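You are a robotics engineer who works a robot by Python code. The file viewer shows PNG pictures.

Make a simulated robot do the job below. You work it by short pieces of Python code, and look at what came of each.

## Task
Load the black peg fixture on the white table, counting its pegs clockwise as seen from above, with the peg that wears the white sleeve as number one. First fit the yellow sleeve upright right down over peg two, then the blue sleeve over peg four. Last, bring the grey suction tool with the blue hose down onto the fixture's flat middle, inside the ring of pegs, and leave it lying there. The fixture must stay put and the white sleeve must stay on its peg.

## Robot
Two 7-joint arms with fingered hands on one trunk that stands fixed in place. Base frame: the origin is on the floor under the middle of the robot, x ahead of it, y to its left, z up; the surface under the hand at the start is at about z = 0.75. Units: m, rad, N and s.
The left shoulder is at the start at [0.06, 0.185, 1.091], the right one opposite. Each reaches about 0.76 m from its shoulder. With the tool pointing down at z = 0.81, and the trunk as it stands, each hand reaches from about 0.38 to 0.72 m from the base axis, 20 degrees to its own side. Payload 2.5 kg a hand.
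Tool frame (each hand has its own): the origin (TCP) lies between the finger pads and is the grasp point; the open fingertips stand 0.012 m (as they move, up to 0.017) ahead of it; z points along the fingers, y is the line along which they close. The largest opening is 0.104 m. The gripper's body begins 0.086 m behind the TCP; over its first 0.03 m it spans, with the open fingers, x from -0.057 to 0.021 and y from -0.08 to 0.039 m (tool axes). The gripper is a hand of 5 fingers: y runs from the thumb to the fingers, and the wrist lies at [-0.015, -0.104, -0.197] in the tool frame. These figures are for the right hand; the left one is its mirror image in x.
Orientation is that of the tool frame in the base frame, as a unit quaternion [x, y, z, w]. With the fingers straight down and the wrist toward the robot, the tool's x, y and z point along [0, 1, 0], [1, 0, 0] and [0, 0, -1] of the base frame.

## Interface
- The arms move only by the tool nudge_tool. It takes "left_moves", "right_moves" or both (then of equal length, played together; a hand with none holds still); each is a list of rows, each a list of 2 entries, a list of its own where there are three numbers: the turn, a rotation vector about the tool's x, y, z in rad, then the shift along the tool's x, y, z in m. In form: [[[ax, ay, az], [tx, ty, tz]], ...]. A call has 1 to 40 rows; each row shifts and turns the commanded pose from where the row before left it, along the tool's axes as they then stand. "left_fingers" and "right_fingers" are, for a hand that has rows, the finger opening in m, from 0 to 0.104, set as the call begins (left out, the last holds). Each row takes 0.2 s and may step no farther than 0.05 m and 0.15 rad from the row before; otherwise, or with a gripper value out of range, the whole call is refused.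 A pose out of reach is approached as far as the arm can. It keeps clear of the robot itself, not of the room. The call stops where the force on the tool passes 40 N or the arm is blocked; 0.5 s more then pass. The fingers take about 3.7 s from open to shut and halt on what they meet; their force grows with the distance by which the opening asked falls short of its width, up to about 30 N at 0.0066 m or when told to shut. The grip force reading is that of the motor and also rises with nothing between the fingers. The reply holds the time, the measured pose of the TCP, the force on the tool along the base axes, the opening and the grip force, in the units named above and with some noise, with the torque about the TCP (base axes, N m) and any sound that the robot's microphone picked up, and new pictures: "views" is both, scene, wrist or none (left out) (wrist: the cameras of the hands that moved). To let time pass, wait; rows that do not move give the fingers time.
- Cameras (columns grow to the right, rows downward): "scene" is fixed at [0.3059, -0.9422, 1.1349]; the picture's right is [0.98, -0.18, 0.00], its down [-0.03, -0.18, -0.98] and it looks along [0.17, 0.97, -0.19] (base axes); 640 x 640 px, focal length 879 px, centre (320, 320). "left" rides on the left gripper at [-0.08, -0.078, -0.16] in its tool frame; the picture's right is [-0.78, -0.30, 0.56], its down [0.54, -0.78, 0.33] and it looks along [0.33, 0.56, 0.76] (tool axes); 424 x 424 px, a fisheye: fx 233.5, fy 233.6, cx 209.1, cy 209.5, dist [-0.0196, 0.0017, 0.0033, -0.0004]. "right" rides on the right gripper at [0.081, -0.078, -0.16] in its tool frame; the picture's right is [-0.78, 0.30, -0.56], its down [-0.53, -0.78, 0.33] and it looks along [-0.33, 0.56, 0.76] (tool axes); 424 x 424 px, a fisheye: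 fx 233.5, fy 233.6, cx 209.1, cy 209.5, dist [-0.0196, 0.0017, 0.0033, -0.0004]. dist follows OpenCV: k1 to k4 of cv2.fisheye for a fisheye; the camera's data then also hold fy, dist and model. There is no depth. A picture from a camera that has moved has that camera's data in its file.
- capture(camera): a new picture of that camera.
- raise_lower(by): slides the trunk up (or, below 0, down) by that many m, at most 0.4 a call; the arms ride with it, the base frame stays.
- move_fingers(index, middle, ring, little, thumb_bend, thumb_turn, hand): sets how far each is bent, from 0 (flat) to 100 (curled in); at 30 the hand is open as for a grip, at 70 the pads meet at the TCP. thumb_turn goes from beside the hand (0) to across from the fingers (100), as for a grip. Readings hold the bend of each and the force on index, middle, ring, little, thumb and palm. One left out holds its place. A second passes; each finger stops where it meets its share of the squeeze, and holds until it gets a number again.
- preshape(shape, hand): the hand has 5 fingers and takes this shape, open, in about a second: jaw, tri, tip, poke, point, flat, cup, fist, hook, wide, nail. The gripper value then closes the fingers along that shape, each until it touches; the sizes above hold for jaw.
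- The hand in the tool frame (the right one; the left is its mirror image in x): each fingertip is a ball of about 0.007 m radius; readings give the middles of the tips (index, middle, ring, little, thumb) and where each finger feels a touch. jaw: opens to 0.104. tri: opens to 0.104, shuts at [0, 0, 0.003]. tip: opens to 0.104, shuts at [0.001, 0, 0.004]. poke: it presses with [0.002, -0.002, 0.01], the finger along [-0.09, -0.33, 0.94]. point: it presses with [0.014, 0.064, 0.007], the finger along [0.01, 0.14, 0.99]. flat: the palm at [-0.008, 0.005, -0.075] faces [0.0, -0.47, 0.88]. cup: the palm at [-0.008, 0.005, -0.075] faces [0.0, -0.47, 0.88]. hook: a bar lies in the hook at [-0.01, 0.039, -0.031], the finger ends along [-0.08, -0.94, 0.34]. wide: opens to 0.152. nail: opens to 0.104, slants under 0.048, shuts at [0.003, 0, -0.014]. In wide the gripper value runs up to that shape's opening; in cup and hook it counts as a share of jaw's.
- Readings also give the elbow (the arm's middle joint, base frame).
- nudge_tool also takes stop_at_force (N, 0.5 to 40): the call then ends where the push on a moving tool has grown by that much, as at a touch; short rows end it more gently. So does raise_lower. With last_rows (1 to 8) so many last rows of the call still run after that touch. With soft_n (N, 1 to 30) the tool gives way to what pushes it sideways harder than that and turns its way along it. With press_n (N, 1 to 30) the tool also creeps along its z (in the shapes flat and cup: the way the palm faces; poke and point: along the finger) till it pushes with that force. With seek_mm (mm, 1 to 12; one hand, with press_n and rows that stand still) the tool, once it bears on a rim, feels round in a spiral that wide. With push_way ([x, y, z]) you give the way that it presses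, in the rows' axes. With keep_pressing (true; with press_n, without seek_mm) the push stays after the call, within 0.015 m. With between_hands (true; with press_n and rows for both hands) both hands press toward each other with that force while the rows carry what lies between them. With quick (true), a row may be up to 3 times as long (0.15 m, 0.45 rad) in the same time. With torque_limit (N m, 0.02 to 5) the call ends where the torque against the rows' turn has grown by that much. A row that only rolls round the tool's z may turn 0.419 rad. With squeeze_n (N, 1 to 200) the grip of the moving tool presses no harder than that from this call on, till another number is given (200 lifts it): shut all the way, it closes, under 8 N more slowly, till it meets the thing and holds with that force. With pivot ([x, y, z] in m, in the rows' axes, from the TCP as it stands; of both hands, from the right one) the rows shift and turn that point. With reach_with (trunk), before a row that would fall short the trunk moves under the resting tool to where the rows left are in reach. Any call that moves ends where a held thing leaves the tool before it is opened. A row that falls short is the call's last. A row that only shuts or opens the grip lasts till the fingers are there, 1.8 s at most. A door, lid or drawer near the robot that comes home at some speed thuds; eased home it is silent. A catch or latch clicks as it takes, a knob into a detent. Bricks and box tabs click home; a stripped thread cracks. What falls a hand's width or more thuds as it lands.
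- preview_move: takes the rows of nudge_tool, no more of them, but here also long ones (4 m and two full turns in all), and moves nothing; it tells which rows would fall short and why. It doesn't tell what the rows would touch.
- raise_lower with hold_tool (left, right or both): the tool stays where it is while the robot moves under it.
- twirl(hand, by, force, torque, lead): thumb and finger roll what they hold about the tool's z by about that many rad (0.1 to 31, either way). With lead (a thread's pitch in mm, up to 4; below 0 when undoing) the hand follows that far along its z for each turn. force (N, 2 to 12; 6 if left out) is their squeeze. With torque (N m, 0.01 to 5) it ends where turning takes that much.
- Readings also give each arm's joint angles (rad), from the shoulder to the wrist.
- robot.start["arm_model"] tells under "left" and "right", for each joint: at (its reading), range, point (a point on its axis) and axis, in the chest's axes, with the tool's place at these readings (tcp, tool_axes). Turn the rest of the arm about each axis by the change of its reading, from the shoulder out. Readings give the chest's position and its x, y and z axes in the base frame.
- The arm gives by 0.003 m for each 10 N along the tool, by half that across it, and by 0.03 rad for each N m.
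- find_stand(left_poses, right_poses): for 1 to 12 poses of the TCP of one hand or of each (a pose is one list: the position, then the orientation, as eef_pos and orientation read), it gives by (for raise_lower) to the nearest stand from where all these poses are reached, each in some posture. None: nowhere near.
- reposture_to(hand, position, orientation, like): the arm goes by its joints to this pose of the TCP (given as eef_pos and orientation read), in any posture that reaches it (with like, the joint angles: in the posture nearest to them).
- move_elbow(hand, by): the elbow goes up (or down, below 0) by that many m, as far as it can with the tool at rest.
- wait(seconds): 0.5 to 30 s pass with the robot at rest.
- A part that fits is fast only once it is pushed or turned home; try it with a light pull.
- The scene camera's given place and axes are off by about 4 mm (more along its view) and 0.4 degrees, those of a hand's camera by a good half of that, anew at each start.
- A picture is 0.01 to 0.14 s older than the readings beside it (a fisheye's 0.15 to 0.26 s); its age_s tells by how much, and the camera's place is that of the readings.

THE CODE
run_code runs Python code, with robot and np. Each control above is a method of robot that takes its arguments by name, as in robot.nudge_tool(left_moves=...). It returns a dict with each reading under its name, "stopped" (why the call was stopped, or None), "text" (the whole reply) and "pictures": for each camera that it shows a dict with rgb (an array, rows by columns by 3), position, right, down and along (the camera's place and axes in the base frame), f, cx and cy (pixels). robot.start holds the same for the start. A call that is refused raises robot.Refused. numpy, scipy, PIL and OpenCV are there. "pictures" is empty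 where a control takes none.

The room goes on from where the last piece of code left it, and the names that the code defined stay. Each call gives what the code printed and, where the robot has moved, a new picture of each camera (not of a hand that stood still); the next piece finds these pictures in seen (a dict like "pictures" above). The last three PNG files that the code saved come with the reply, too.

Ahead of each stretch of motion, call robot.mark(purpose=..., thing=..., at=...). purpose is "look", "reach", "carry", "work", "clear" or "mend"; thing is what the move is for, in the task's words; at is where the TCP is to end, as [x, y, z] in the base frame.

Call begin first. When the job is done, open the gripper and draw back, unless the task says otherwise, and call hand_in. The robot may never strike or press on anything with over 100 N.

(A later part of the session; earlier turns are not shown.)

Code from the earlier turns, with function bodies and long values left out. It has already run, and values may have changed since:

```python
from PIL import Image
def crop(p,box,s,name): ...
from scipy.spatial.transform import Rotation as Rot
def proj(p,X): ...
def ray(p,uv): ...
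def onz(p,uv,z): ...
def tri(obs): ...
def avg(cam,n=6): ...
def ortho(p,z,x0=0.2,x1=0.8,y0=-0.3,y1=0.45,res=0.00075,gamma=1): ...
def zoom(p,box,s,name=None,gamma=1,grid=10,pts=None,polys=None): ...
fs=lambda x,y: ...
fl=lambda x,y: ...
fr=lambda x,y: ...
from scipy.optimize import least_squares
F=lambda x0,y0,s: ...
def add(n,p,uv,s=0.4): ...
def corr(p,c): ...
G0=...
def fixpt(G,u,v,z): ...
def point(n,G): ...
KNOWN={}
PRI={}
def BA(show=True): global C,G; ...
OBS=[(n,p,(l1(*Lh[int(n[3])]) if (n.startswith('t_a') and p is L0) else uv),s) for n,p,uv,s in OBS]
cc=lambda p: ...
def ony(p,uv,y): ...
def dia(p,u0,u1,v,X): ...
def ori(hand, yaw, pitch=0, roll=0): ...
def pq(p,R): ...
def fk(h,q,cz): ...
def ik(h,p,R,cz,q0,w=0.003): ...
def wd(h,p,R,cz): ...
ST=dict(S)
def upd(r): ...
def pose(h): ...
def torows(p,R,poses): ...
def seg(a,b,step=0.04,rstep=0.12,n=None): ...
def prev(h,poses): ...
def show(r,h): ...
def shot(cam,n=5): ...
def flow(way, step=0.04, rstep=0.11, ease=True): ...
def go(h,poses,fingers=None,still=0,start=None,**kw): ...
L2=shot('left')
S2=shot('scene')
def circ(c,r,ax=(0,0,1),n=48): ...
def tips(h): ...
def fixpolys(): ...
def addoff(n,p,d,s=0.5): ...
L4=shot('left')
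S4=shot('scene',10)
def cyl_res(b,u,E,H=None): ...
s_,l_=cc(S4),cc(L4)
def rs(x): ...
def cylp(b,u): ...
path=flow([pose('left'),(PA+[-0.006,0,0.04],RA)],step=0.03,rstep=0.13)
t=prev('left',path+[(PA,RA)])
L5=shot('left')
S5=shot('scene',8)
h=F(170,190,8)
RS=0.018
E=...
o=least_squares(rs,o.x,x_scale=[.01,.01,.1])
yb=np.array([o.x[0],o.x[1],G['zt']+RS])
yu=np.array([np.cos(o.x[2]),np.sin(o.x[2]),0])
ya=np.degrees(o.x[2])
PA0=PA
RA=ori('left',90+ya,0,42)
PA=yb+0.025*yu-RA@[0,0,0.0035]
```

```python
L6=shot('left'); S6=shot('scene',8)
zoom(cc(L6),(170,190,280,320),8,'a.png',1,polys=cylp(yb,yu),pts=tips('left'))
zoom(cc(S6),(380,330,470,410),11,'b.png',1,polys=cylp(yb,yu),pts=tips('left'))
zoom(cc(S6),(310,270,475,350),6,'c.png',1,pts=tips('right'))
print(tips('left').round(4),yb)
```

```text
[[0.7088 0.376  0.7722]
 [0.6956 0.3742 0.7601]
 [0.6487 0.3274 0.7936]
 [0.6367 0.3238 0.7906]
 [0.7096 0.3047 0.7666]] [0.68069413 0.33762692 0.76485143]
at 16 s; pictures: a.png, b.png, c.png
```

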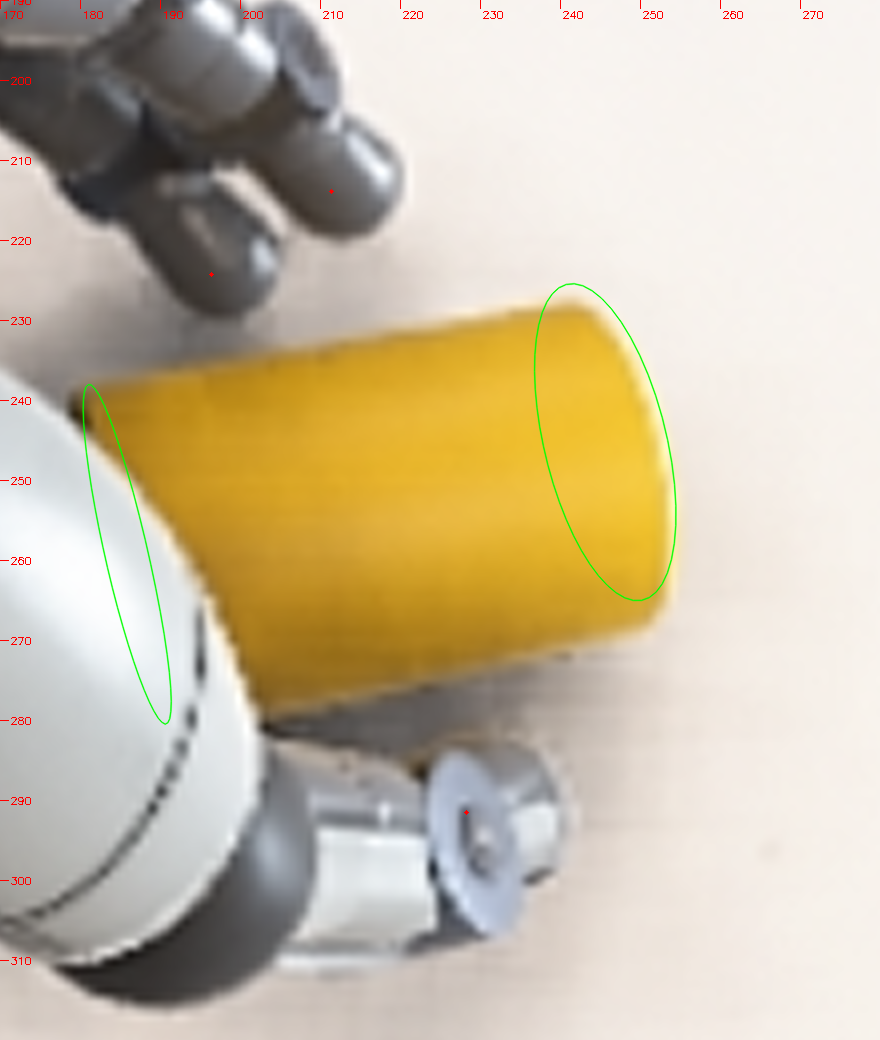

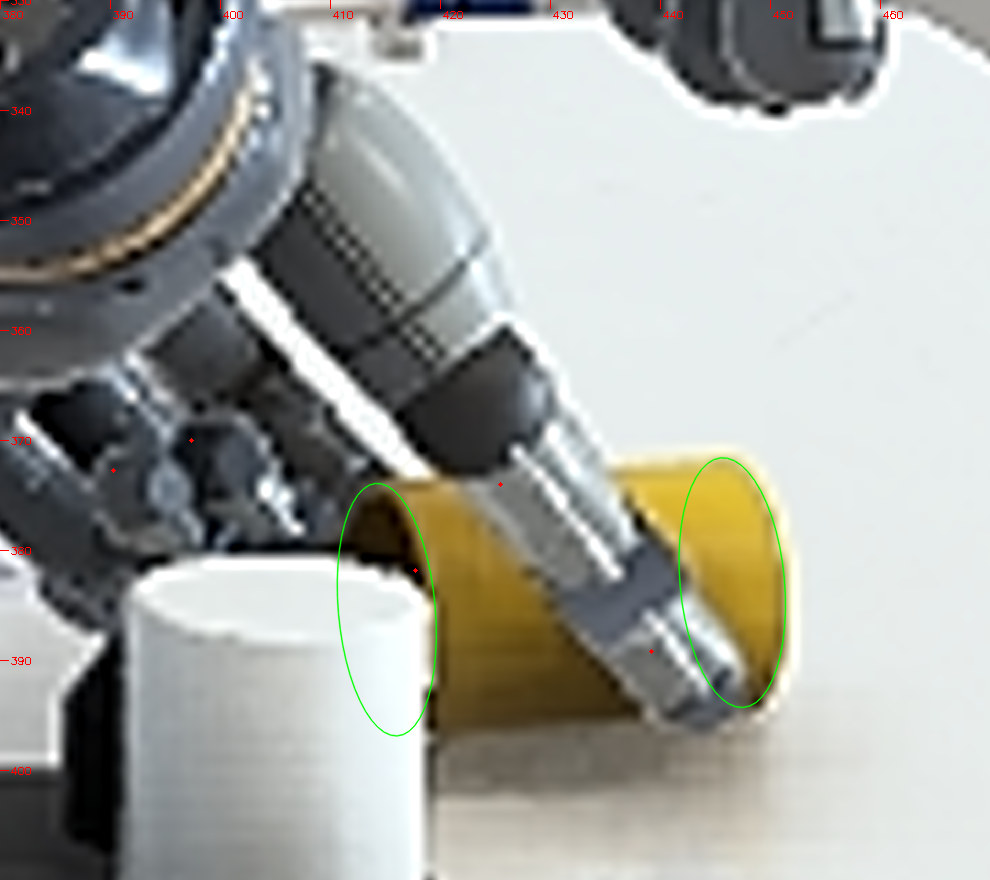

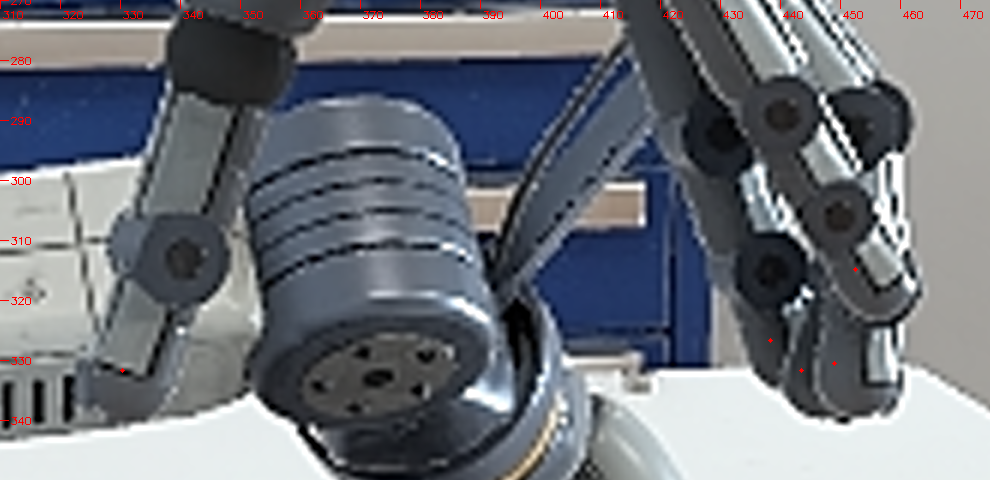

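```python
Z=[[0,0,0],[0,0,0]]
def brief(r,h):
    upd(r); print('t',r.get('t'),r['stopped'],'pos',r[h+'_eef_pos'],'w',r[h+'_grip_width'],'F',r[h+'_finger_force'],r[h+'_finger forces'],'ft',r.get(h+'_mean force',r[h+'_ft_force']))
    T=r[h+'_fingertips']; print('   tips',[list(map(float,T[i])) for i in (0,1,4)],'touch',r.get(h+'_touch'))
r=robot.nudge_tool(left_moves=[Z],left_fingers=0.026,squeeze_n=3); brief(r,'left')
r=robot.wait(seconds=0.6); brief(r,'left')
r=robot.wait(seconds=0.6); brief(r,'left')
L7=shot('left'); S7=shot('scene',8)
zoom(cc(L7),(170,190,280,320),8,'a.png',1,polys=cylp(yb,yu))
zoom(cc(S7),(380,330,470,410),11,'b.png',1,polys=cylp(yb,yu))
```

```text
t 16.9 None pos [0.7033, 0.3405, 0.7694] w 0.0333 F 2.8 [1.5, 1.4, 0.0, 0.0, 2.9, 0.1] ft [0.11, 0.0, -0.02]
   tips [[-0.0092, 0.0221, 0.0044], [0.0093, 0.022, 0.0036], [-0.0001, -0.0258, 0.0037]] touch [[-0.0077, 0.0168, 0.0041], [0.0071, 0.0167, 0.0017], None, None, [0.0004, -0.0185, 0.0029]]
t 17.5 None pos [0.7037, 0.3401, 0.7698] w 0.0305 F 2.8 [1.7, 1.3, 0.0, 0.0, 2.6, 0.0] ft [0.0, -0.36, 0.19]
   tips [[-0.0092, 0.0221, 0.0044], [0.0093, 0.022, 0.0036], [-0.0001, -0.0258, 0.0037]] touch [[-0.0084, 0.0159, 0.0049], [0.0075, 0.0161, 0.0022], None, None, [0.0002, -0.0204, 0.0044]]
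t 18.1 None pos [0.7037, 0.3401, 0.7697] w 0.0305 F 3.2 [1.6, 1.3, 0.0, 0.0, 2.7, 0.0] ft [-0.27, -0.04, 0.11]
   tips [[-0.0092, 0.0221, 0.0044], [0.0093, 0.022, 0.0036], [-0.0001, -0.0258, 0.0037]] touch [[-0.0083, 0.0159, 0.0048], [0.0074, 0.0161, 0.002], None, None, [0.0, -0.0203, 0.0036]]
at 18 s; pictures: scene, left, a.png, b.png
```

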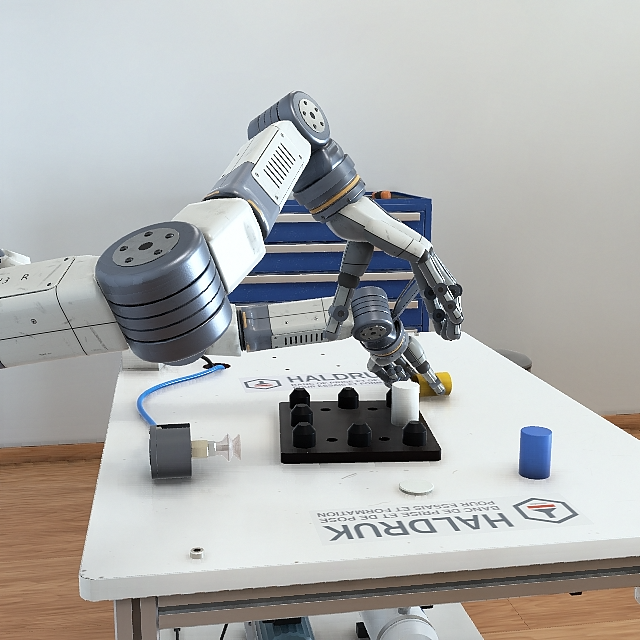

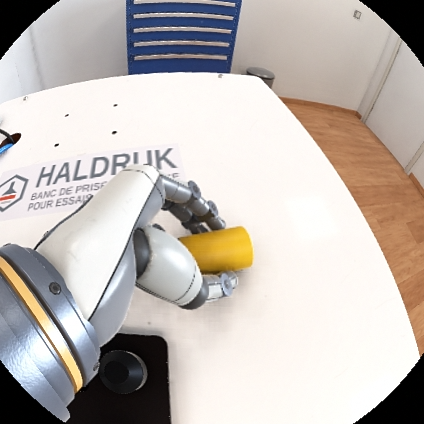

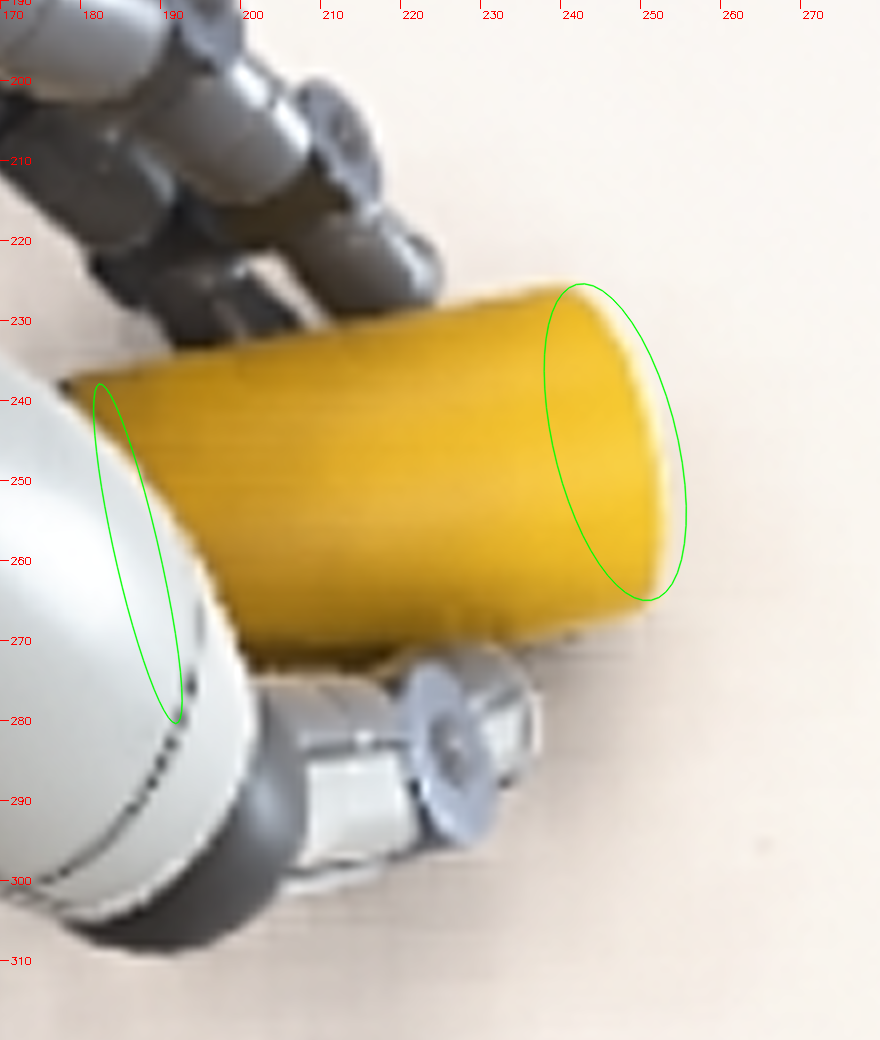

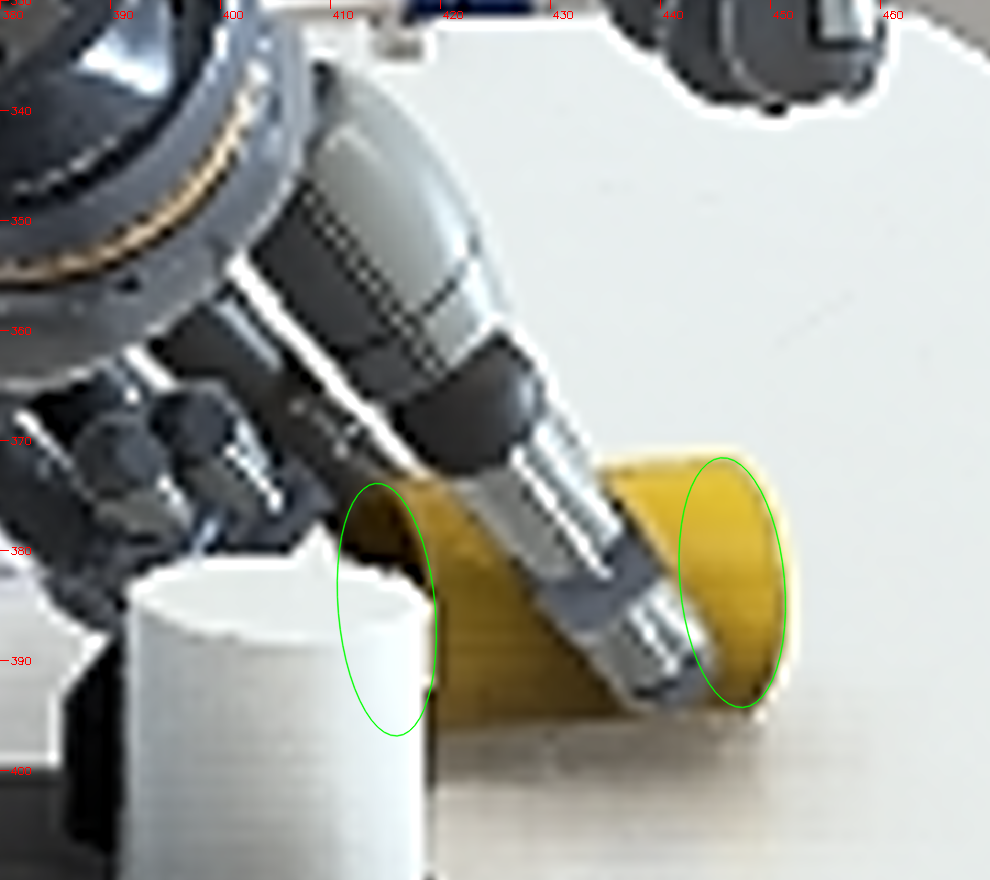

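```python
p,R=pose('left'); zl=0.7697
PB=np.array([0.552,0.497,zl]); YB=38
way=[pose('left'),(p+[-.001,.001,.008],R),([0.645,0.425,zl+.011],ori('left',68,0,42)),(PB+[0,0,.005],ori('left',YB,0,42))]
path=flow(way,step=0.022,rstep=0.1)
roll=seg((PB,ori('left',YB,0,42)),(PB,ori('left',YB,0,-45)),rstep=0.14)
t=prev('left',path+roll); print(len(path),t)
print([float(wd('left',a,b,.9814)[1]) for a,b in path+roll])
assert 'every' in t
robot.mark(purpose='mend',thing='yellow sleeve, turned round for a grip at its closed end',at=PB.tolist())
r=go('left',path,still=1)
L8=shot('left'); S8=shot('scene',8)
a=zoom(L7,(170,200,270,300),6);b=zoom(L8,(170,200,270,300),6);Image.fromarray(np.hstack([a,b])).save('a.png')
zoom(S8,(250,280,380,390),8,'b.png')
```

```text
13 every row is in reach
[0.5194, 0.5139, 0.4997, 0.4835, 0.4708, 0.4642, 0.4618, 0.462, 0.465, 0.4704, 0.4781, 0.485, 0.4886, 0.4837, 0.4796, 0.4771, 0.4763, 0.4772, 0.4799, 0.4841, 0.4899, 0.497, 0.5053, 0.5145]
stopped: None t 21.0
  left_eef_pos: [0.5498, 0.4962, 0.7762]
  left_orientation: [0.406, 0.84, -0.155, 0.324]
  left_ft_force: [0.8, 0.4, -0.3]
  left_torque: [0.0, 0.0, -0.01]
  left_grip_width: 0.0303
  left_finger_force: 3.1
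  left_shape: tri
  left_bend: [58.0, 58.0, 99.0, 99.0, 57.0, 100.0]
  left_finger forces: [1.7, 1.4, 0.0, 0.0, 3.1, 0.1]
  left_fingertips: [[-0.0092, 0.0221, 0.0044], [0.0093, 0.022, 0.0036], [0.025, -0.0065, -0.0605], [0.035, -0.0078, -0.066], [0.001, -0.0252, 0.0034]]
  left_touch: [[-0.0078, 0.0162, 0.0046], [0.0071, 0.0157, 0.0033], -, -, [0.0009, -0.0186, 0.0038]]
  left_joint angles: [0.581, 0.991, 0.007, 1.002, 1.311, -0.991, 0.34]
  left_elbow: [0.1567, 0.4127, 0.8675]
  left joints allow a turn about the tool's z of: [0.524, -1.222]
  chest position: [0.0009, 0.0003, 0.982]
at 21 s; pictures: scene, left, a.png, b.png
```

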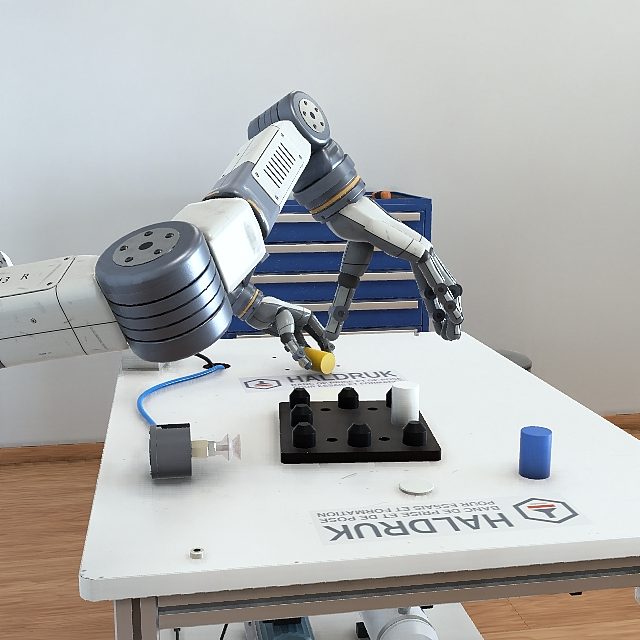

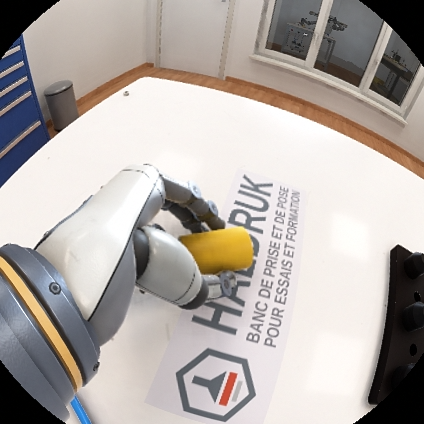

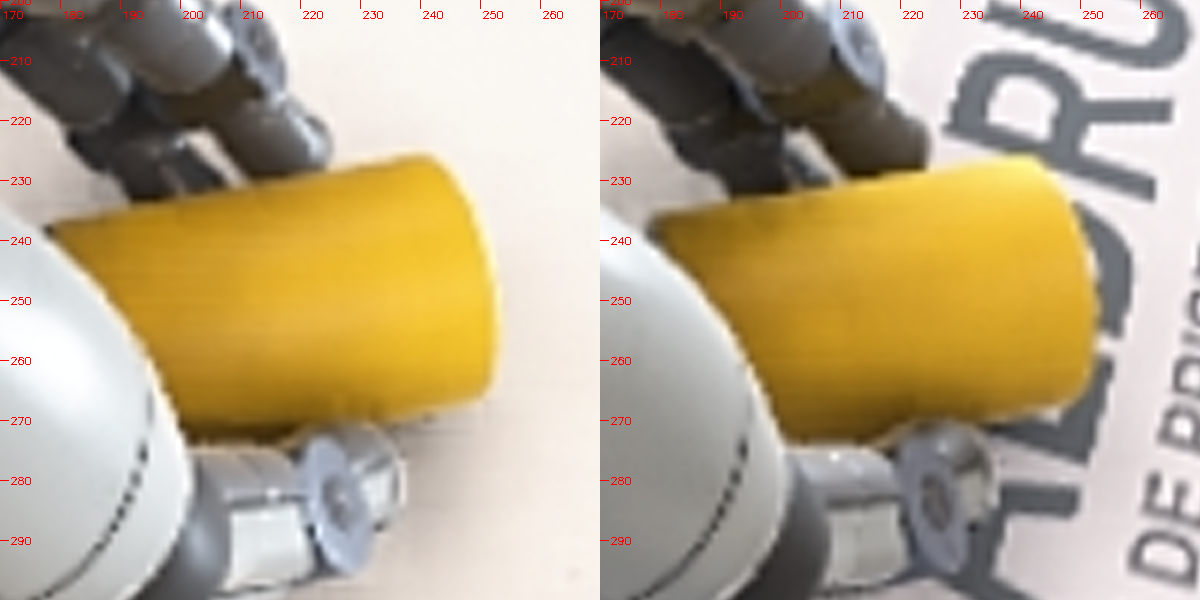

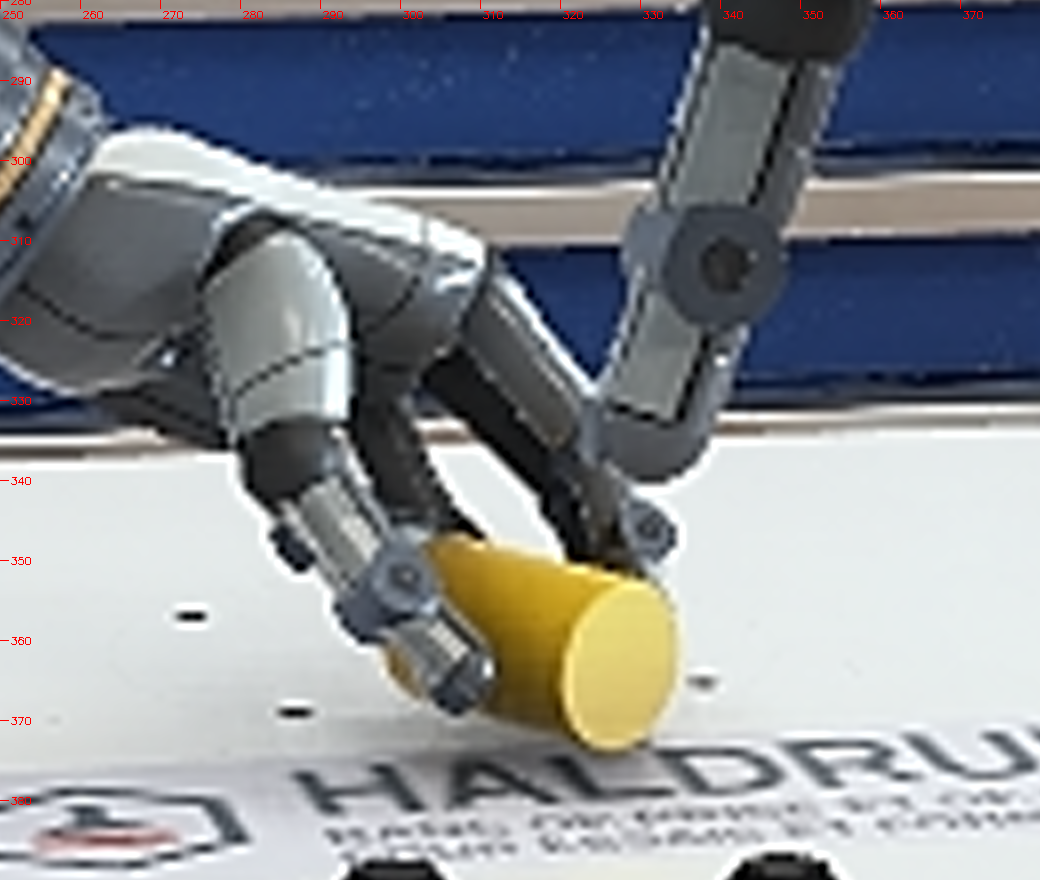

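```python
CMD={'left':(PB+[0,-.0003,.0053],ori('left',YB,0,42)),'right':pose('right')}
def go(h,poses,fingers=None,still=0,full=False,**kw):
    rows=torows(*CMD[h],poses)+[Z]*still
    a={h+'_moves':rows}
    if fingers is not None: a[h+'_fingers']=fingers
    r=robot.nudge_tool(**a,**kw); upd(r)
    CMD[h]=pose(h) if r['stopped'] else ((np.array(poses[-1][0],float),poses[-1][1]) if poses else CMD[h])
    if full: show(r,h)
    else:
        brief(r,h); print('   elbow',r[h+'_elbow'],'q',r[h+'_joint angles'],'cmd',CMD[h][0].round(4))
        for l in r['text'].split('\n'):
            if not l.startswith(('left','right','t:','chest','trunk')) or 'short' in l: print('  ',l)
    return r
def prev(h,poses): return robot.preview_move(**{h+'_moves':torows(*CMD[h],poses)})['text'].split('\n')[0]
r=go('left',seg(CMD['left'],(PB,CMD['left'][1]),0.002),still=2)
r=go('left',[],fingers=0.046,still=3)
L9=shot('left'); S9=shot('scene',8)
zoom(L9,(170,200,280,310),8,'a.png');zoom(S9,(270,320,360,390),10,'b.png')
```

```text
t 22.1 None pos [0.5508, 0.4968, 0.7695] w 0.0314 F 2.6 [2.1, 1.3, 0.0, 0.1, 3.1, 0.0] ft [0.22, -0.76, -0.19]
   tips [[-0.0092, 0.0221, 0.0044], [0.0093, 0.022, 0.0036], [-0.0012, -0.0258, 0.0028]] touch [[-0.0077, 0.0165, 0.0054], [0.0074, 0.0158, 0.0023], None, None, [-0.0007, -0.0196, 0.0025]]
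   elbow [0.1605, 0.4074, 0.8659] q [0.599, 0.977, 0.0, 0.967, 1.314, -0.99, 0.305] cmd [0.552  0.497  0.7697]
t 23.5 None pos [0.5508, 0.4967, 0.7693] w 0.0446 F 0.1 [0.1, 0.0, 0.0, 0.0, 0.0, 0.0] ft [-0.13, 0.02, -0.01]
   tips [[-0.0093, 0.0307, 0.0036], [0.0069, 0.0306, 0.0039], [0.0, -0.0311, 0.0035]] touch None
   elbow [0.1616, 0.4087, 0.868] q [0.599, 0.977, 0.0, 0.967, 1.314, -0.99, 0.307] cmd [0.552  0.497  0.7697]
at 24 s; pictures: scene, left, a.png, b.png
```

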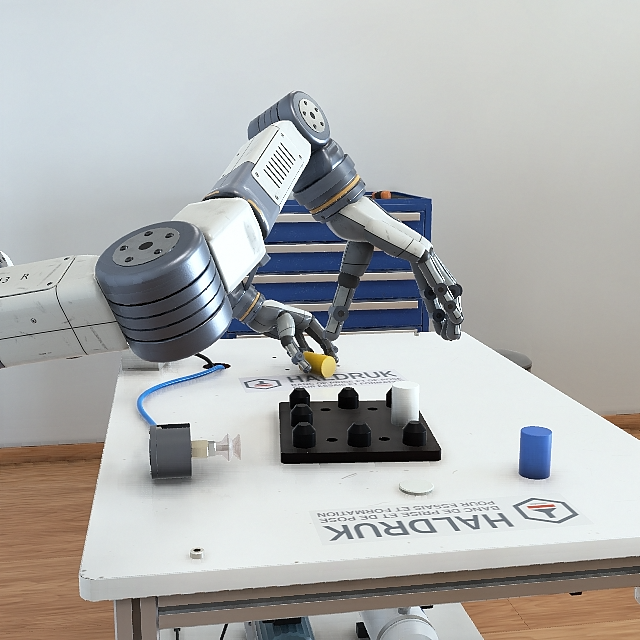

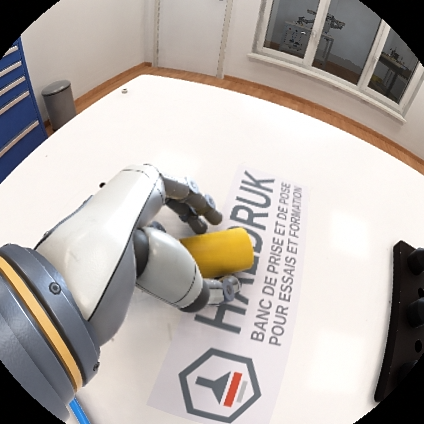

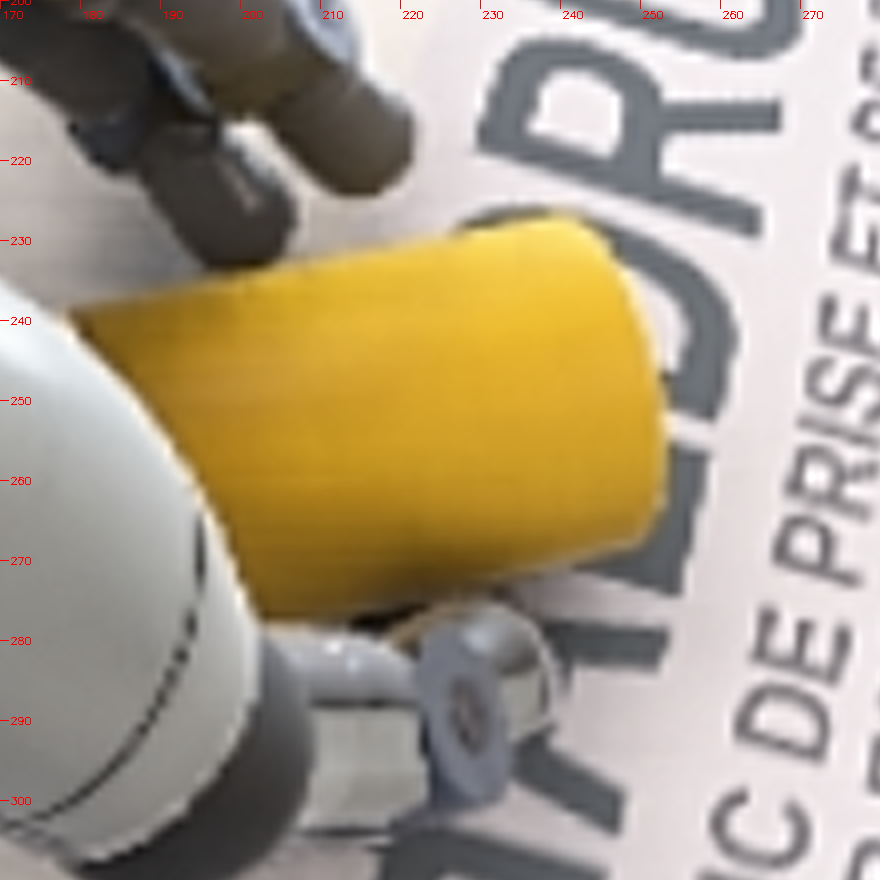

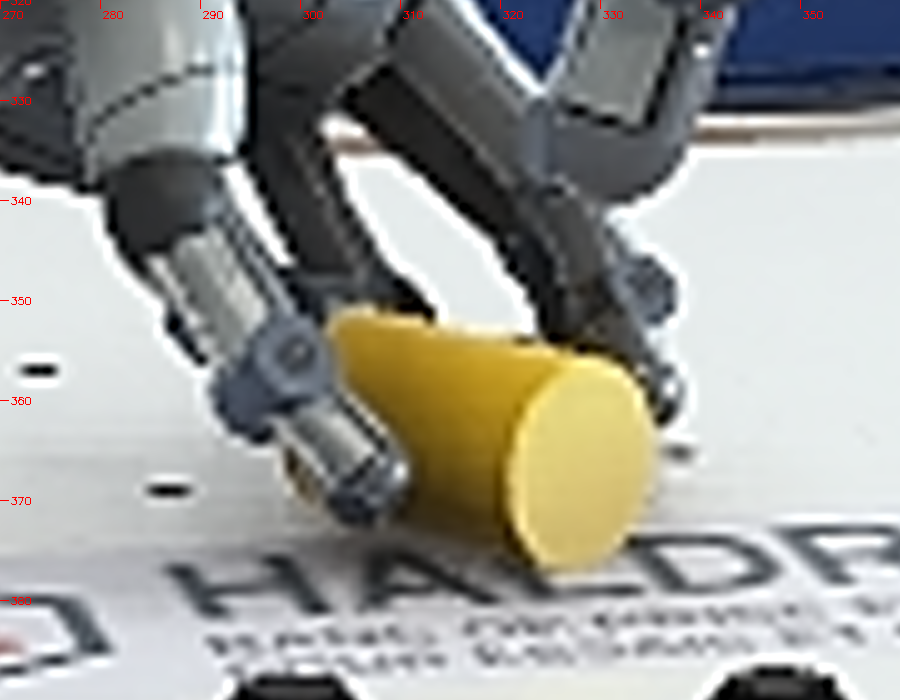

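```python
PC={}
def BA(show=True):
    global G,C,PC
    g=dict(G0)
    for n,p,uv,s in OBS:
        if n[:2] in('t_','f_') and n+'x' not in g:
            X=onz(p,uv,.75); g[n+'x'],g[n+'y']=X[:2]
            if n[:2]=='f_': g[n+'z']=.75
    g={k:G.get(k,v) for k,v in g.items()}
    ks=list(g); cams=['scene','left','right']
    pics={}
    for i,(n,p,uv,s) in enumerate(OBS): pics.setdefault(id(p),(p,[]))[1].append(i)
    hp=[k for k,(p,_) in pics.items() if p['cam']!='scene']; N=18+6*len(hp)
    sig=np.array([.003,.003,.006]+[.005]*3+([.0018,.0018,.003]+[.003]*3)*2+([.0008]*3+[.002]*3)*len(hp))
    def un(x): return dict(zip(ks,x[N:])),{c:x[6*i:6*i+6] for i,c in enumerate(cams)},{k:x[18+6*i:24+6*i] for i,k in enumerate(hp)}
    def res(x):
        G,C,PC=un(x); r=np.zeros((len(OBS),2))
        for k,(p,ii) in pics.items():
            q=corr(p,C[p['cam']]+PC.get(k,0))
            r[ii]=(proj(q,np.array([point(OBS[i][0],G) for i in ii]))-[OBS[i][2] for i in ii])/np.array([OBS[i][3] for i in ii])[:,None]
        return np.r_[x[:N]/sig,r.ravel(),[(G[k]-v)/s for k,(v,s) in PRI.items()]]
    o=least_squares(res,np.r_[np.zeros(N),[g[k] for k in ks]],x_scale=0.01,max_nfev=8)
    G,C,PC=un(o.x); sd=np.sqrt(np.diag(np.linalg.pinv(o.jac.T@o.jac)))
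    if show:
        print('cost',o.cost,len(o.fun))
        for c in C: print(c,np.round(C[c],4))
        print({k:(round(float(G[k]),4),round(float(sd[N+i]),4)) for i,k in enumerate(ks) if k in G0})
        for i,(n,p,uv,s) in enumerate(OBS):
            e=o.fun[N+2*i:N+2+2*i]
            if np.abs(e).max()>1.8: print(n,p['cam'],np.round(e*s,2))
        for n in ['p2','p4','w']: print(n,point(n,G).round(4))
cc=lambda p:corr(p,C[p['cam']]+PC.get(id(p),0))
def known(name,pos,quat,tip): KNOWN[name]=np.array(pos)+Rot.from_quat(quat).apply(tip); return name
h=F(170,190,8); q5=([0.6956,0.3384,0.8102],[-0.052,0.932,0.017,0.359])
add(known('k_i5',*q5,[-0.0088,0.0346,0.0038]),L5,h(343,183),1);add(known('k_m5',*q5,[0.0087,0.0345,0.0042]),L5,h(222,262),1)
add('k_m5',S5,F(345,290,8)(568,556),1.2)
q2=([0.675,0.4093,0.8349],[0.543,0.835,0.073,0.047]); h=F(170,180,7)
add(known('k_i2',*q2,[-0.0082,0.04,0.0036]),L2,h(283,200),1.5);add(known('k_m2',*q2,[0.0085,0.0398,0.0037]),L2,h(181,270),1.5)
add('k_i2',S2,F(350,290,9)(675,362),1.2);add(known('k_t2',*q2,[0,-0.0407,0.0031]),S2,F(350,290,9)(295,480),1.2)
qr=([0.5253,-0.0806,0.948],[0.707,0.708,0,0])
add(known('k_tr',*qr,[-0.0004,-0.0586,0.0031]),S6,F(310,270,6)(140,375),1.5);add(known('k_lr',*qr,[-0.0431,0.0572,-0.0194]),S6,F(310,270,6)(872,280),1.5)
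h=F(0,0,1)
PRI['zt']=(0.75,0.002)
BA()
zoom(cc(L9),(160,330,280,424),8,'a.png',1,pts=np.array([point(n,G) for n in ['t_b0','t_b1','t_b2']]))
f=F(170,200,8); g=F(270,320,10)
E=[(cc(L9),'side',[f(100,307),f(300,266),f(450,234),f(600,551),f(480,580),f(330,612)],.5),(cc(L9),'top',[f(667,430),f(640,315),f(600,240),f(660,510)],.5),
   (cc(S9),'top',[g(657,440),g(505,480),g(600,353),g(562,575)],.6),(cc(S9),'side',[g(400,313),g(520,338)],.6)]
o=least_squares(rs,[.537,.515,-.9],x_scale=[.01,.01,.1]); print(o.x,np.degrees(o.x[2]),o.fun.round(1))
yb=np.array([o.x[0],o.x[1],G['zt']+RS]); yu=np.array([np.cos(o.x[2]),np.sin(o.x[2]),0]); ya=np.degrees(o.x[2])
p,R=pose('left'); print('pinch along axis',(p+R@[0,0,.0035]-yb)@yu,'lateral',(yb-p)@R[:,1])
```

```text
cost 35.51245306445327 247
scene [-0.0025  0.0041 -0.0023 -0.0073 -0.0038 -0.007 ]
left [-0.001   0.0014  0.0007 -0.0011  0.0007 -0.0009]
right [ 0.002   0.0002 -0.0022 -0.0012  0.0027  0.0018]
{'zt': (0.7494, 0.0009), 'fx': (0.5458, 0.0006), 'fy': (0.1785, 0.0009), 'yaw': (-0.1164, 0.0021), 'a': (0.0704, 0.0002), 'b': (0.0814, 0.0003), 'ha': (0.0337, 0.0002), 'hb': (0.066, 0.0003), 'zp': (0.7629, 0.0008), 'zpeg': (0.7896, 0.0008), 'zw': (0.8168, 0.0009), 'bx': (0.7281, 0.0009), 'by': (-0.0056, 0.0013), 'yx': (0.675, 0.0008), 'yy': (0.4085, 0.0011), 'hs': (0.0536, 0.0005)}
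p2 left [-0.41 -1.4 ]
p2 [0.6063 0.0895 0.7896]
p4 [0.4665 0.1058 0.7896]
w [0.6157 0.1703 0.8168]
[ 0.53517767  0.51723415 -0.93750661] -53.71517222512233 [-0.8  0.7  1.9  0.3  0.3 -0.3 -0.7  0.2  0.2 -0.7 -0.8  1.8  1.5  0.7
  0.3  0.7]
pinch along axis 0.02813416059763005 lateral 0.0003764972742543334
at 24 s; pictures: a.png
```

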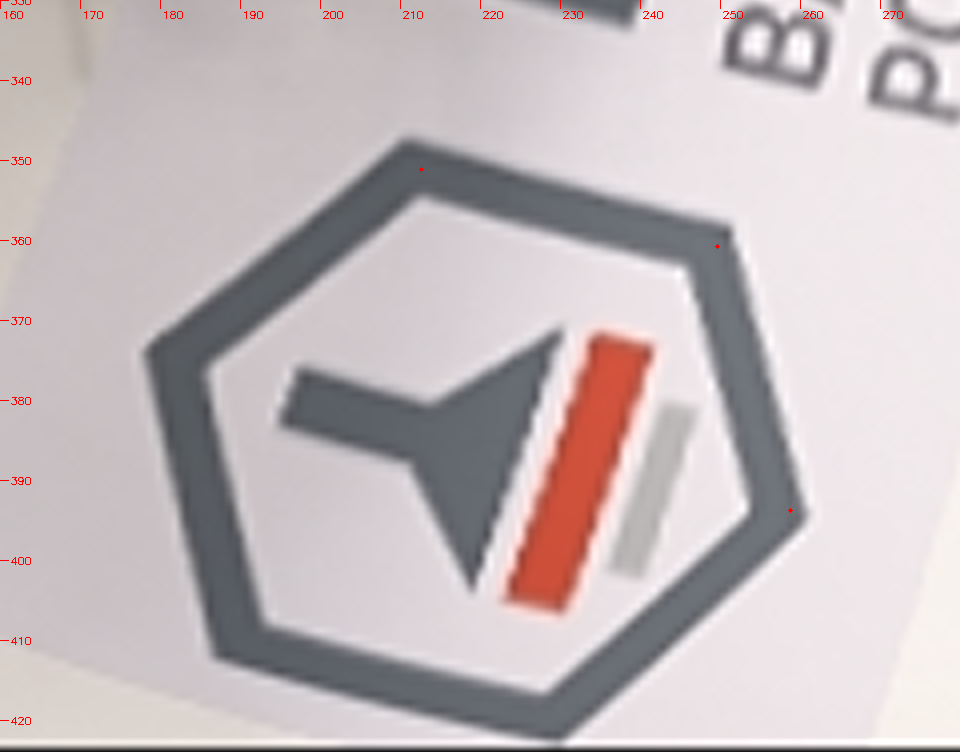

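```python
h=F(160,330,8)
for n,uv in dict(t_b2=(415,166),t_b0=(709,246),t_b1=(779,514)).items(): add(n,L9,h(*uv),0.5)
Y2=ya+90+0.3
def at(s,roll,dz=0,yaw=Y2):
    R=ori('left',yaw,0,roll); return (yb+s*yu-R@[0,0,.0035]+[0,0,dz],R)
way=[CMD['left'],at(.030,20,.003),at(.033,-20,.003),at(.0345,-45,0.0003)]
path=flow(way,rstep=0.12)
t=prev('left',path); print(len(path),t,way[-1][0])
assert 'every' in t
robot.mark(purpose='mend',thing='yellow sleeve, grip from its closed end',at=way[-1][0].round(4).tolist())
r=go('left',path,fingers=0.050,still=1)
L10=shot('left'); S10=shot('scene',8)
zoom(cc(L10),(170,190,290,320),8,'a.png',1,polys=cylp(yb,yu),pts=tips('left'));zoom(cc(S10),(260,300,380,400),8,'b.png',polys=cylp(yb,yu),pts=tips('left'))
```

```text
15 every row is in reach [0.55706981 0.48743696 0.77014905]
t 26.9 None pos [0.5569, 0.4865, 0.7693] w 0.0478 F 0.0 [0.0, 0.0, 0.1, 0.1, 0.0, 0.0] ft [-0.1, 0.6, -0.3]
   tips [[-0.0093, 0.0319, 0.0046], [0.0076, 0.0316, 0.0033], [0.0004, -0.0336, 0.003]] touch None
   elbow [0.2882, 0.3116, 0.9143] q [1.237, 0.553, -0.939, 0.7, 0.08, -1.489, 0.421] cmd [0.5571 0.4874 0.7701]
at 27 s; pictures: scene, left, a.png, b.png
```

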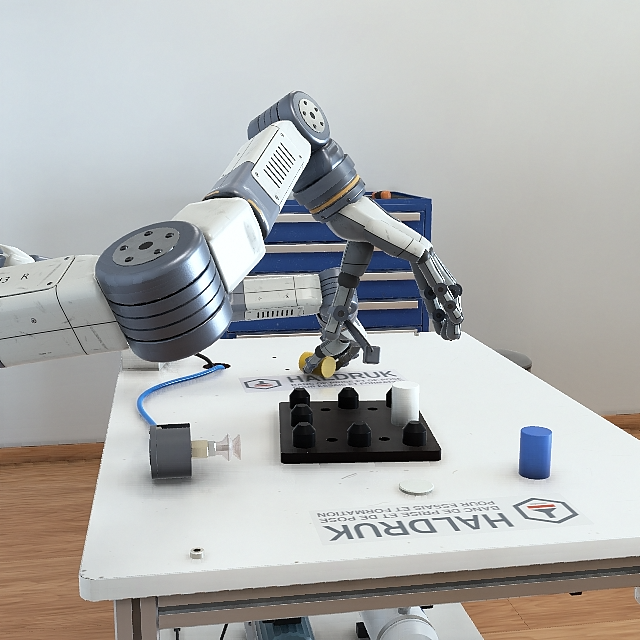

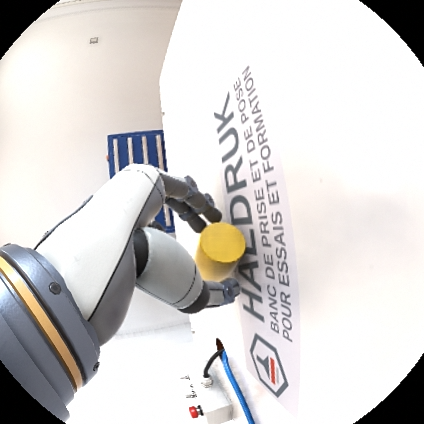

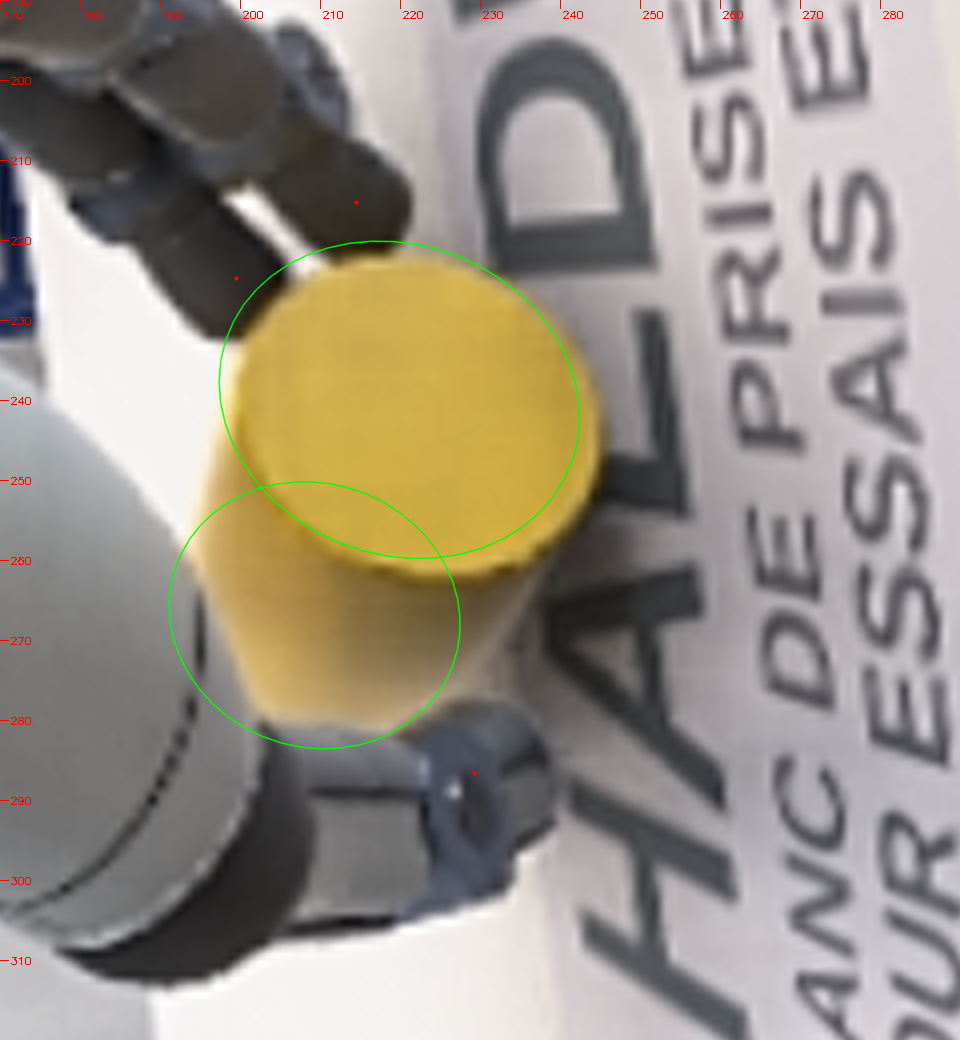

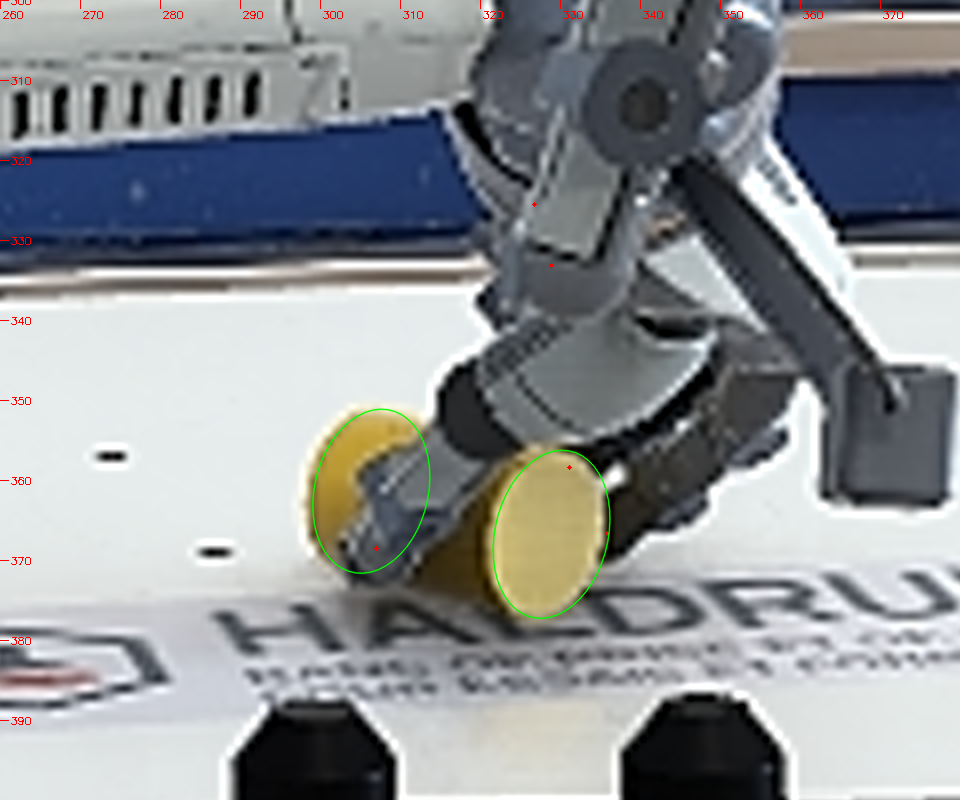

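```python
p,R=CMD['left']; p=p-[0,0,.001]-0.0005*R[:,1]
r=go('left',[(p,R)],fingers=0.026,still=1,squeeze_n=3)
for i in range(3):
    if ST['left_finger forces'][4]>2.3: break
    r=go('left',[],still=2)
L11=shot('left'); pk=pose('left')
zoom(cc(L11),(170,190,290,320),8,'a.png',1,polys=cylp(yb,yu),pts=tips('left'))
```

```text
t 27.7 None pos [0.5583, 0.4873, 0.7698] w 0.0336 F 3.3 [0.7, 0.4, 0.1, 0.0, 1.0, 0.0] ft [0.2, 0.0, 0.2]
   tips [[-0.0093, 0.0227, 0.0037], [0.0077, 0.0243, 0.0035], [0.0001, -0.0255, 0.003]] touch [[-0.0082, 0.0171, 0.0027], [0.0083, 0.0183, 0.0047], None, None, [-0.0001, -0.0176, 0.0027]]
   elbow [0.29, 0.3134, 0.9147] q [1.236, 0.553, -0.939, 0.698, 0.08, -1.487, 0.422] cmd [0.5567 0.4871 0.7691]
t 28.3 None pos [0.5583, 0.4872, 0.7697] w 0.0331 F 3.4 [2.0, 0.9, 0.0, 0.0, 2.7, 0.0] ft [0.2, -0.16, 0.08]
   tips [[-0.0078, 0.0217, 0.0039], [0.0077, 0.0243, 0.0035], [0.0001, -0.0255, 0.003]] touch [[-0.0071, 0.016, 0.0027], [0.008, 0.0186, 0.0045], None, None, [-0.0007, -0.0186, 0.0036]]
   elbow [0.29, 0.3134, 0.9147] q [1.236, 0.553, -0.939, 0.7, 0.08, -1.487, 0.422] cmd [0.5567 0.4871 0.7691]
at 28 s; pictures: scene, left, a.png
```

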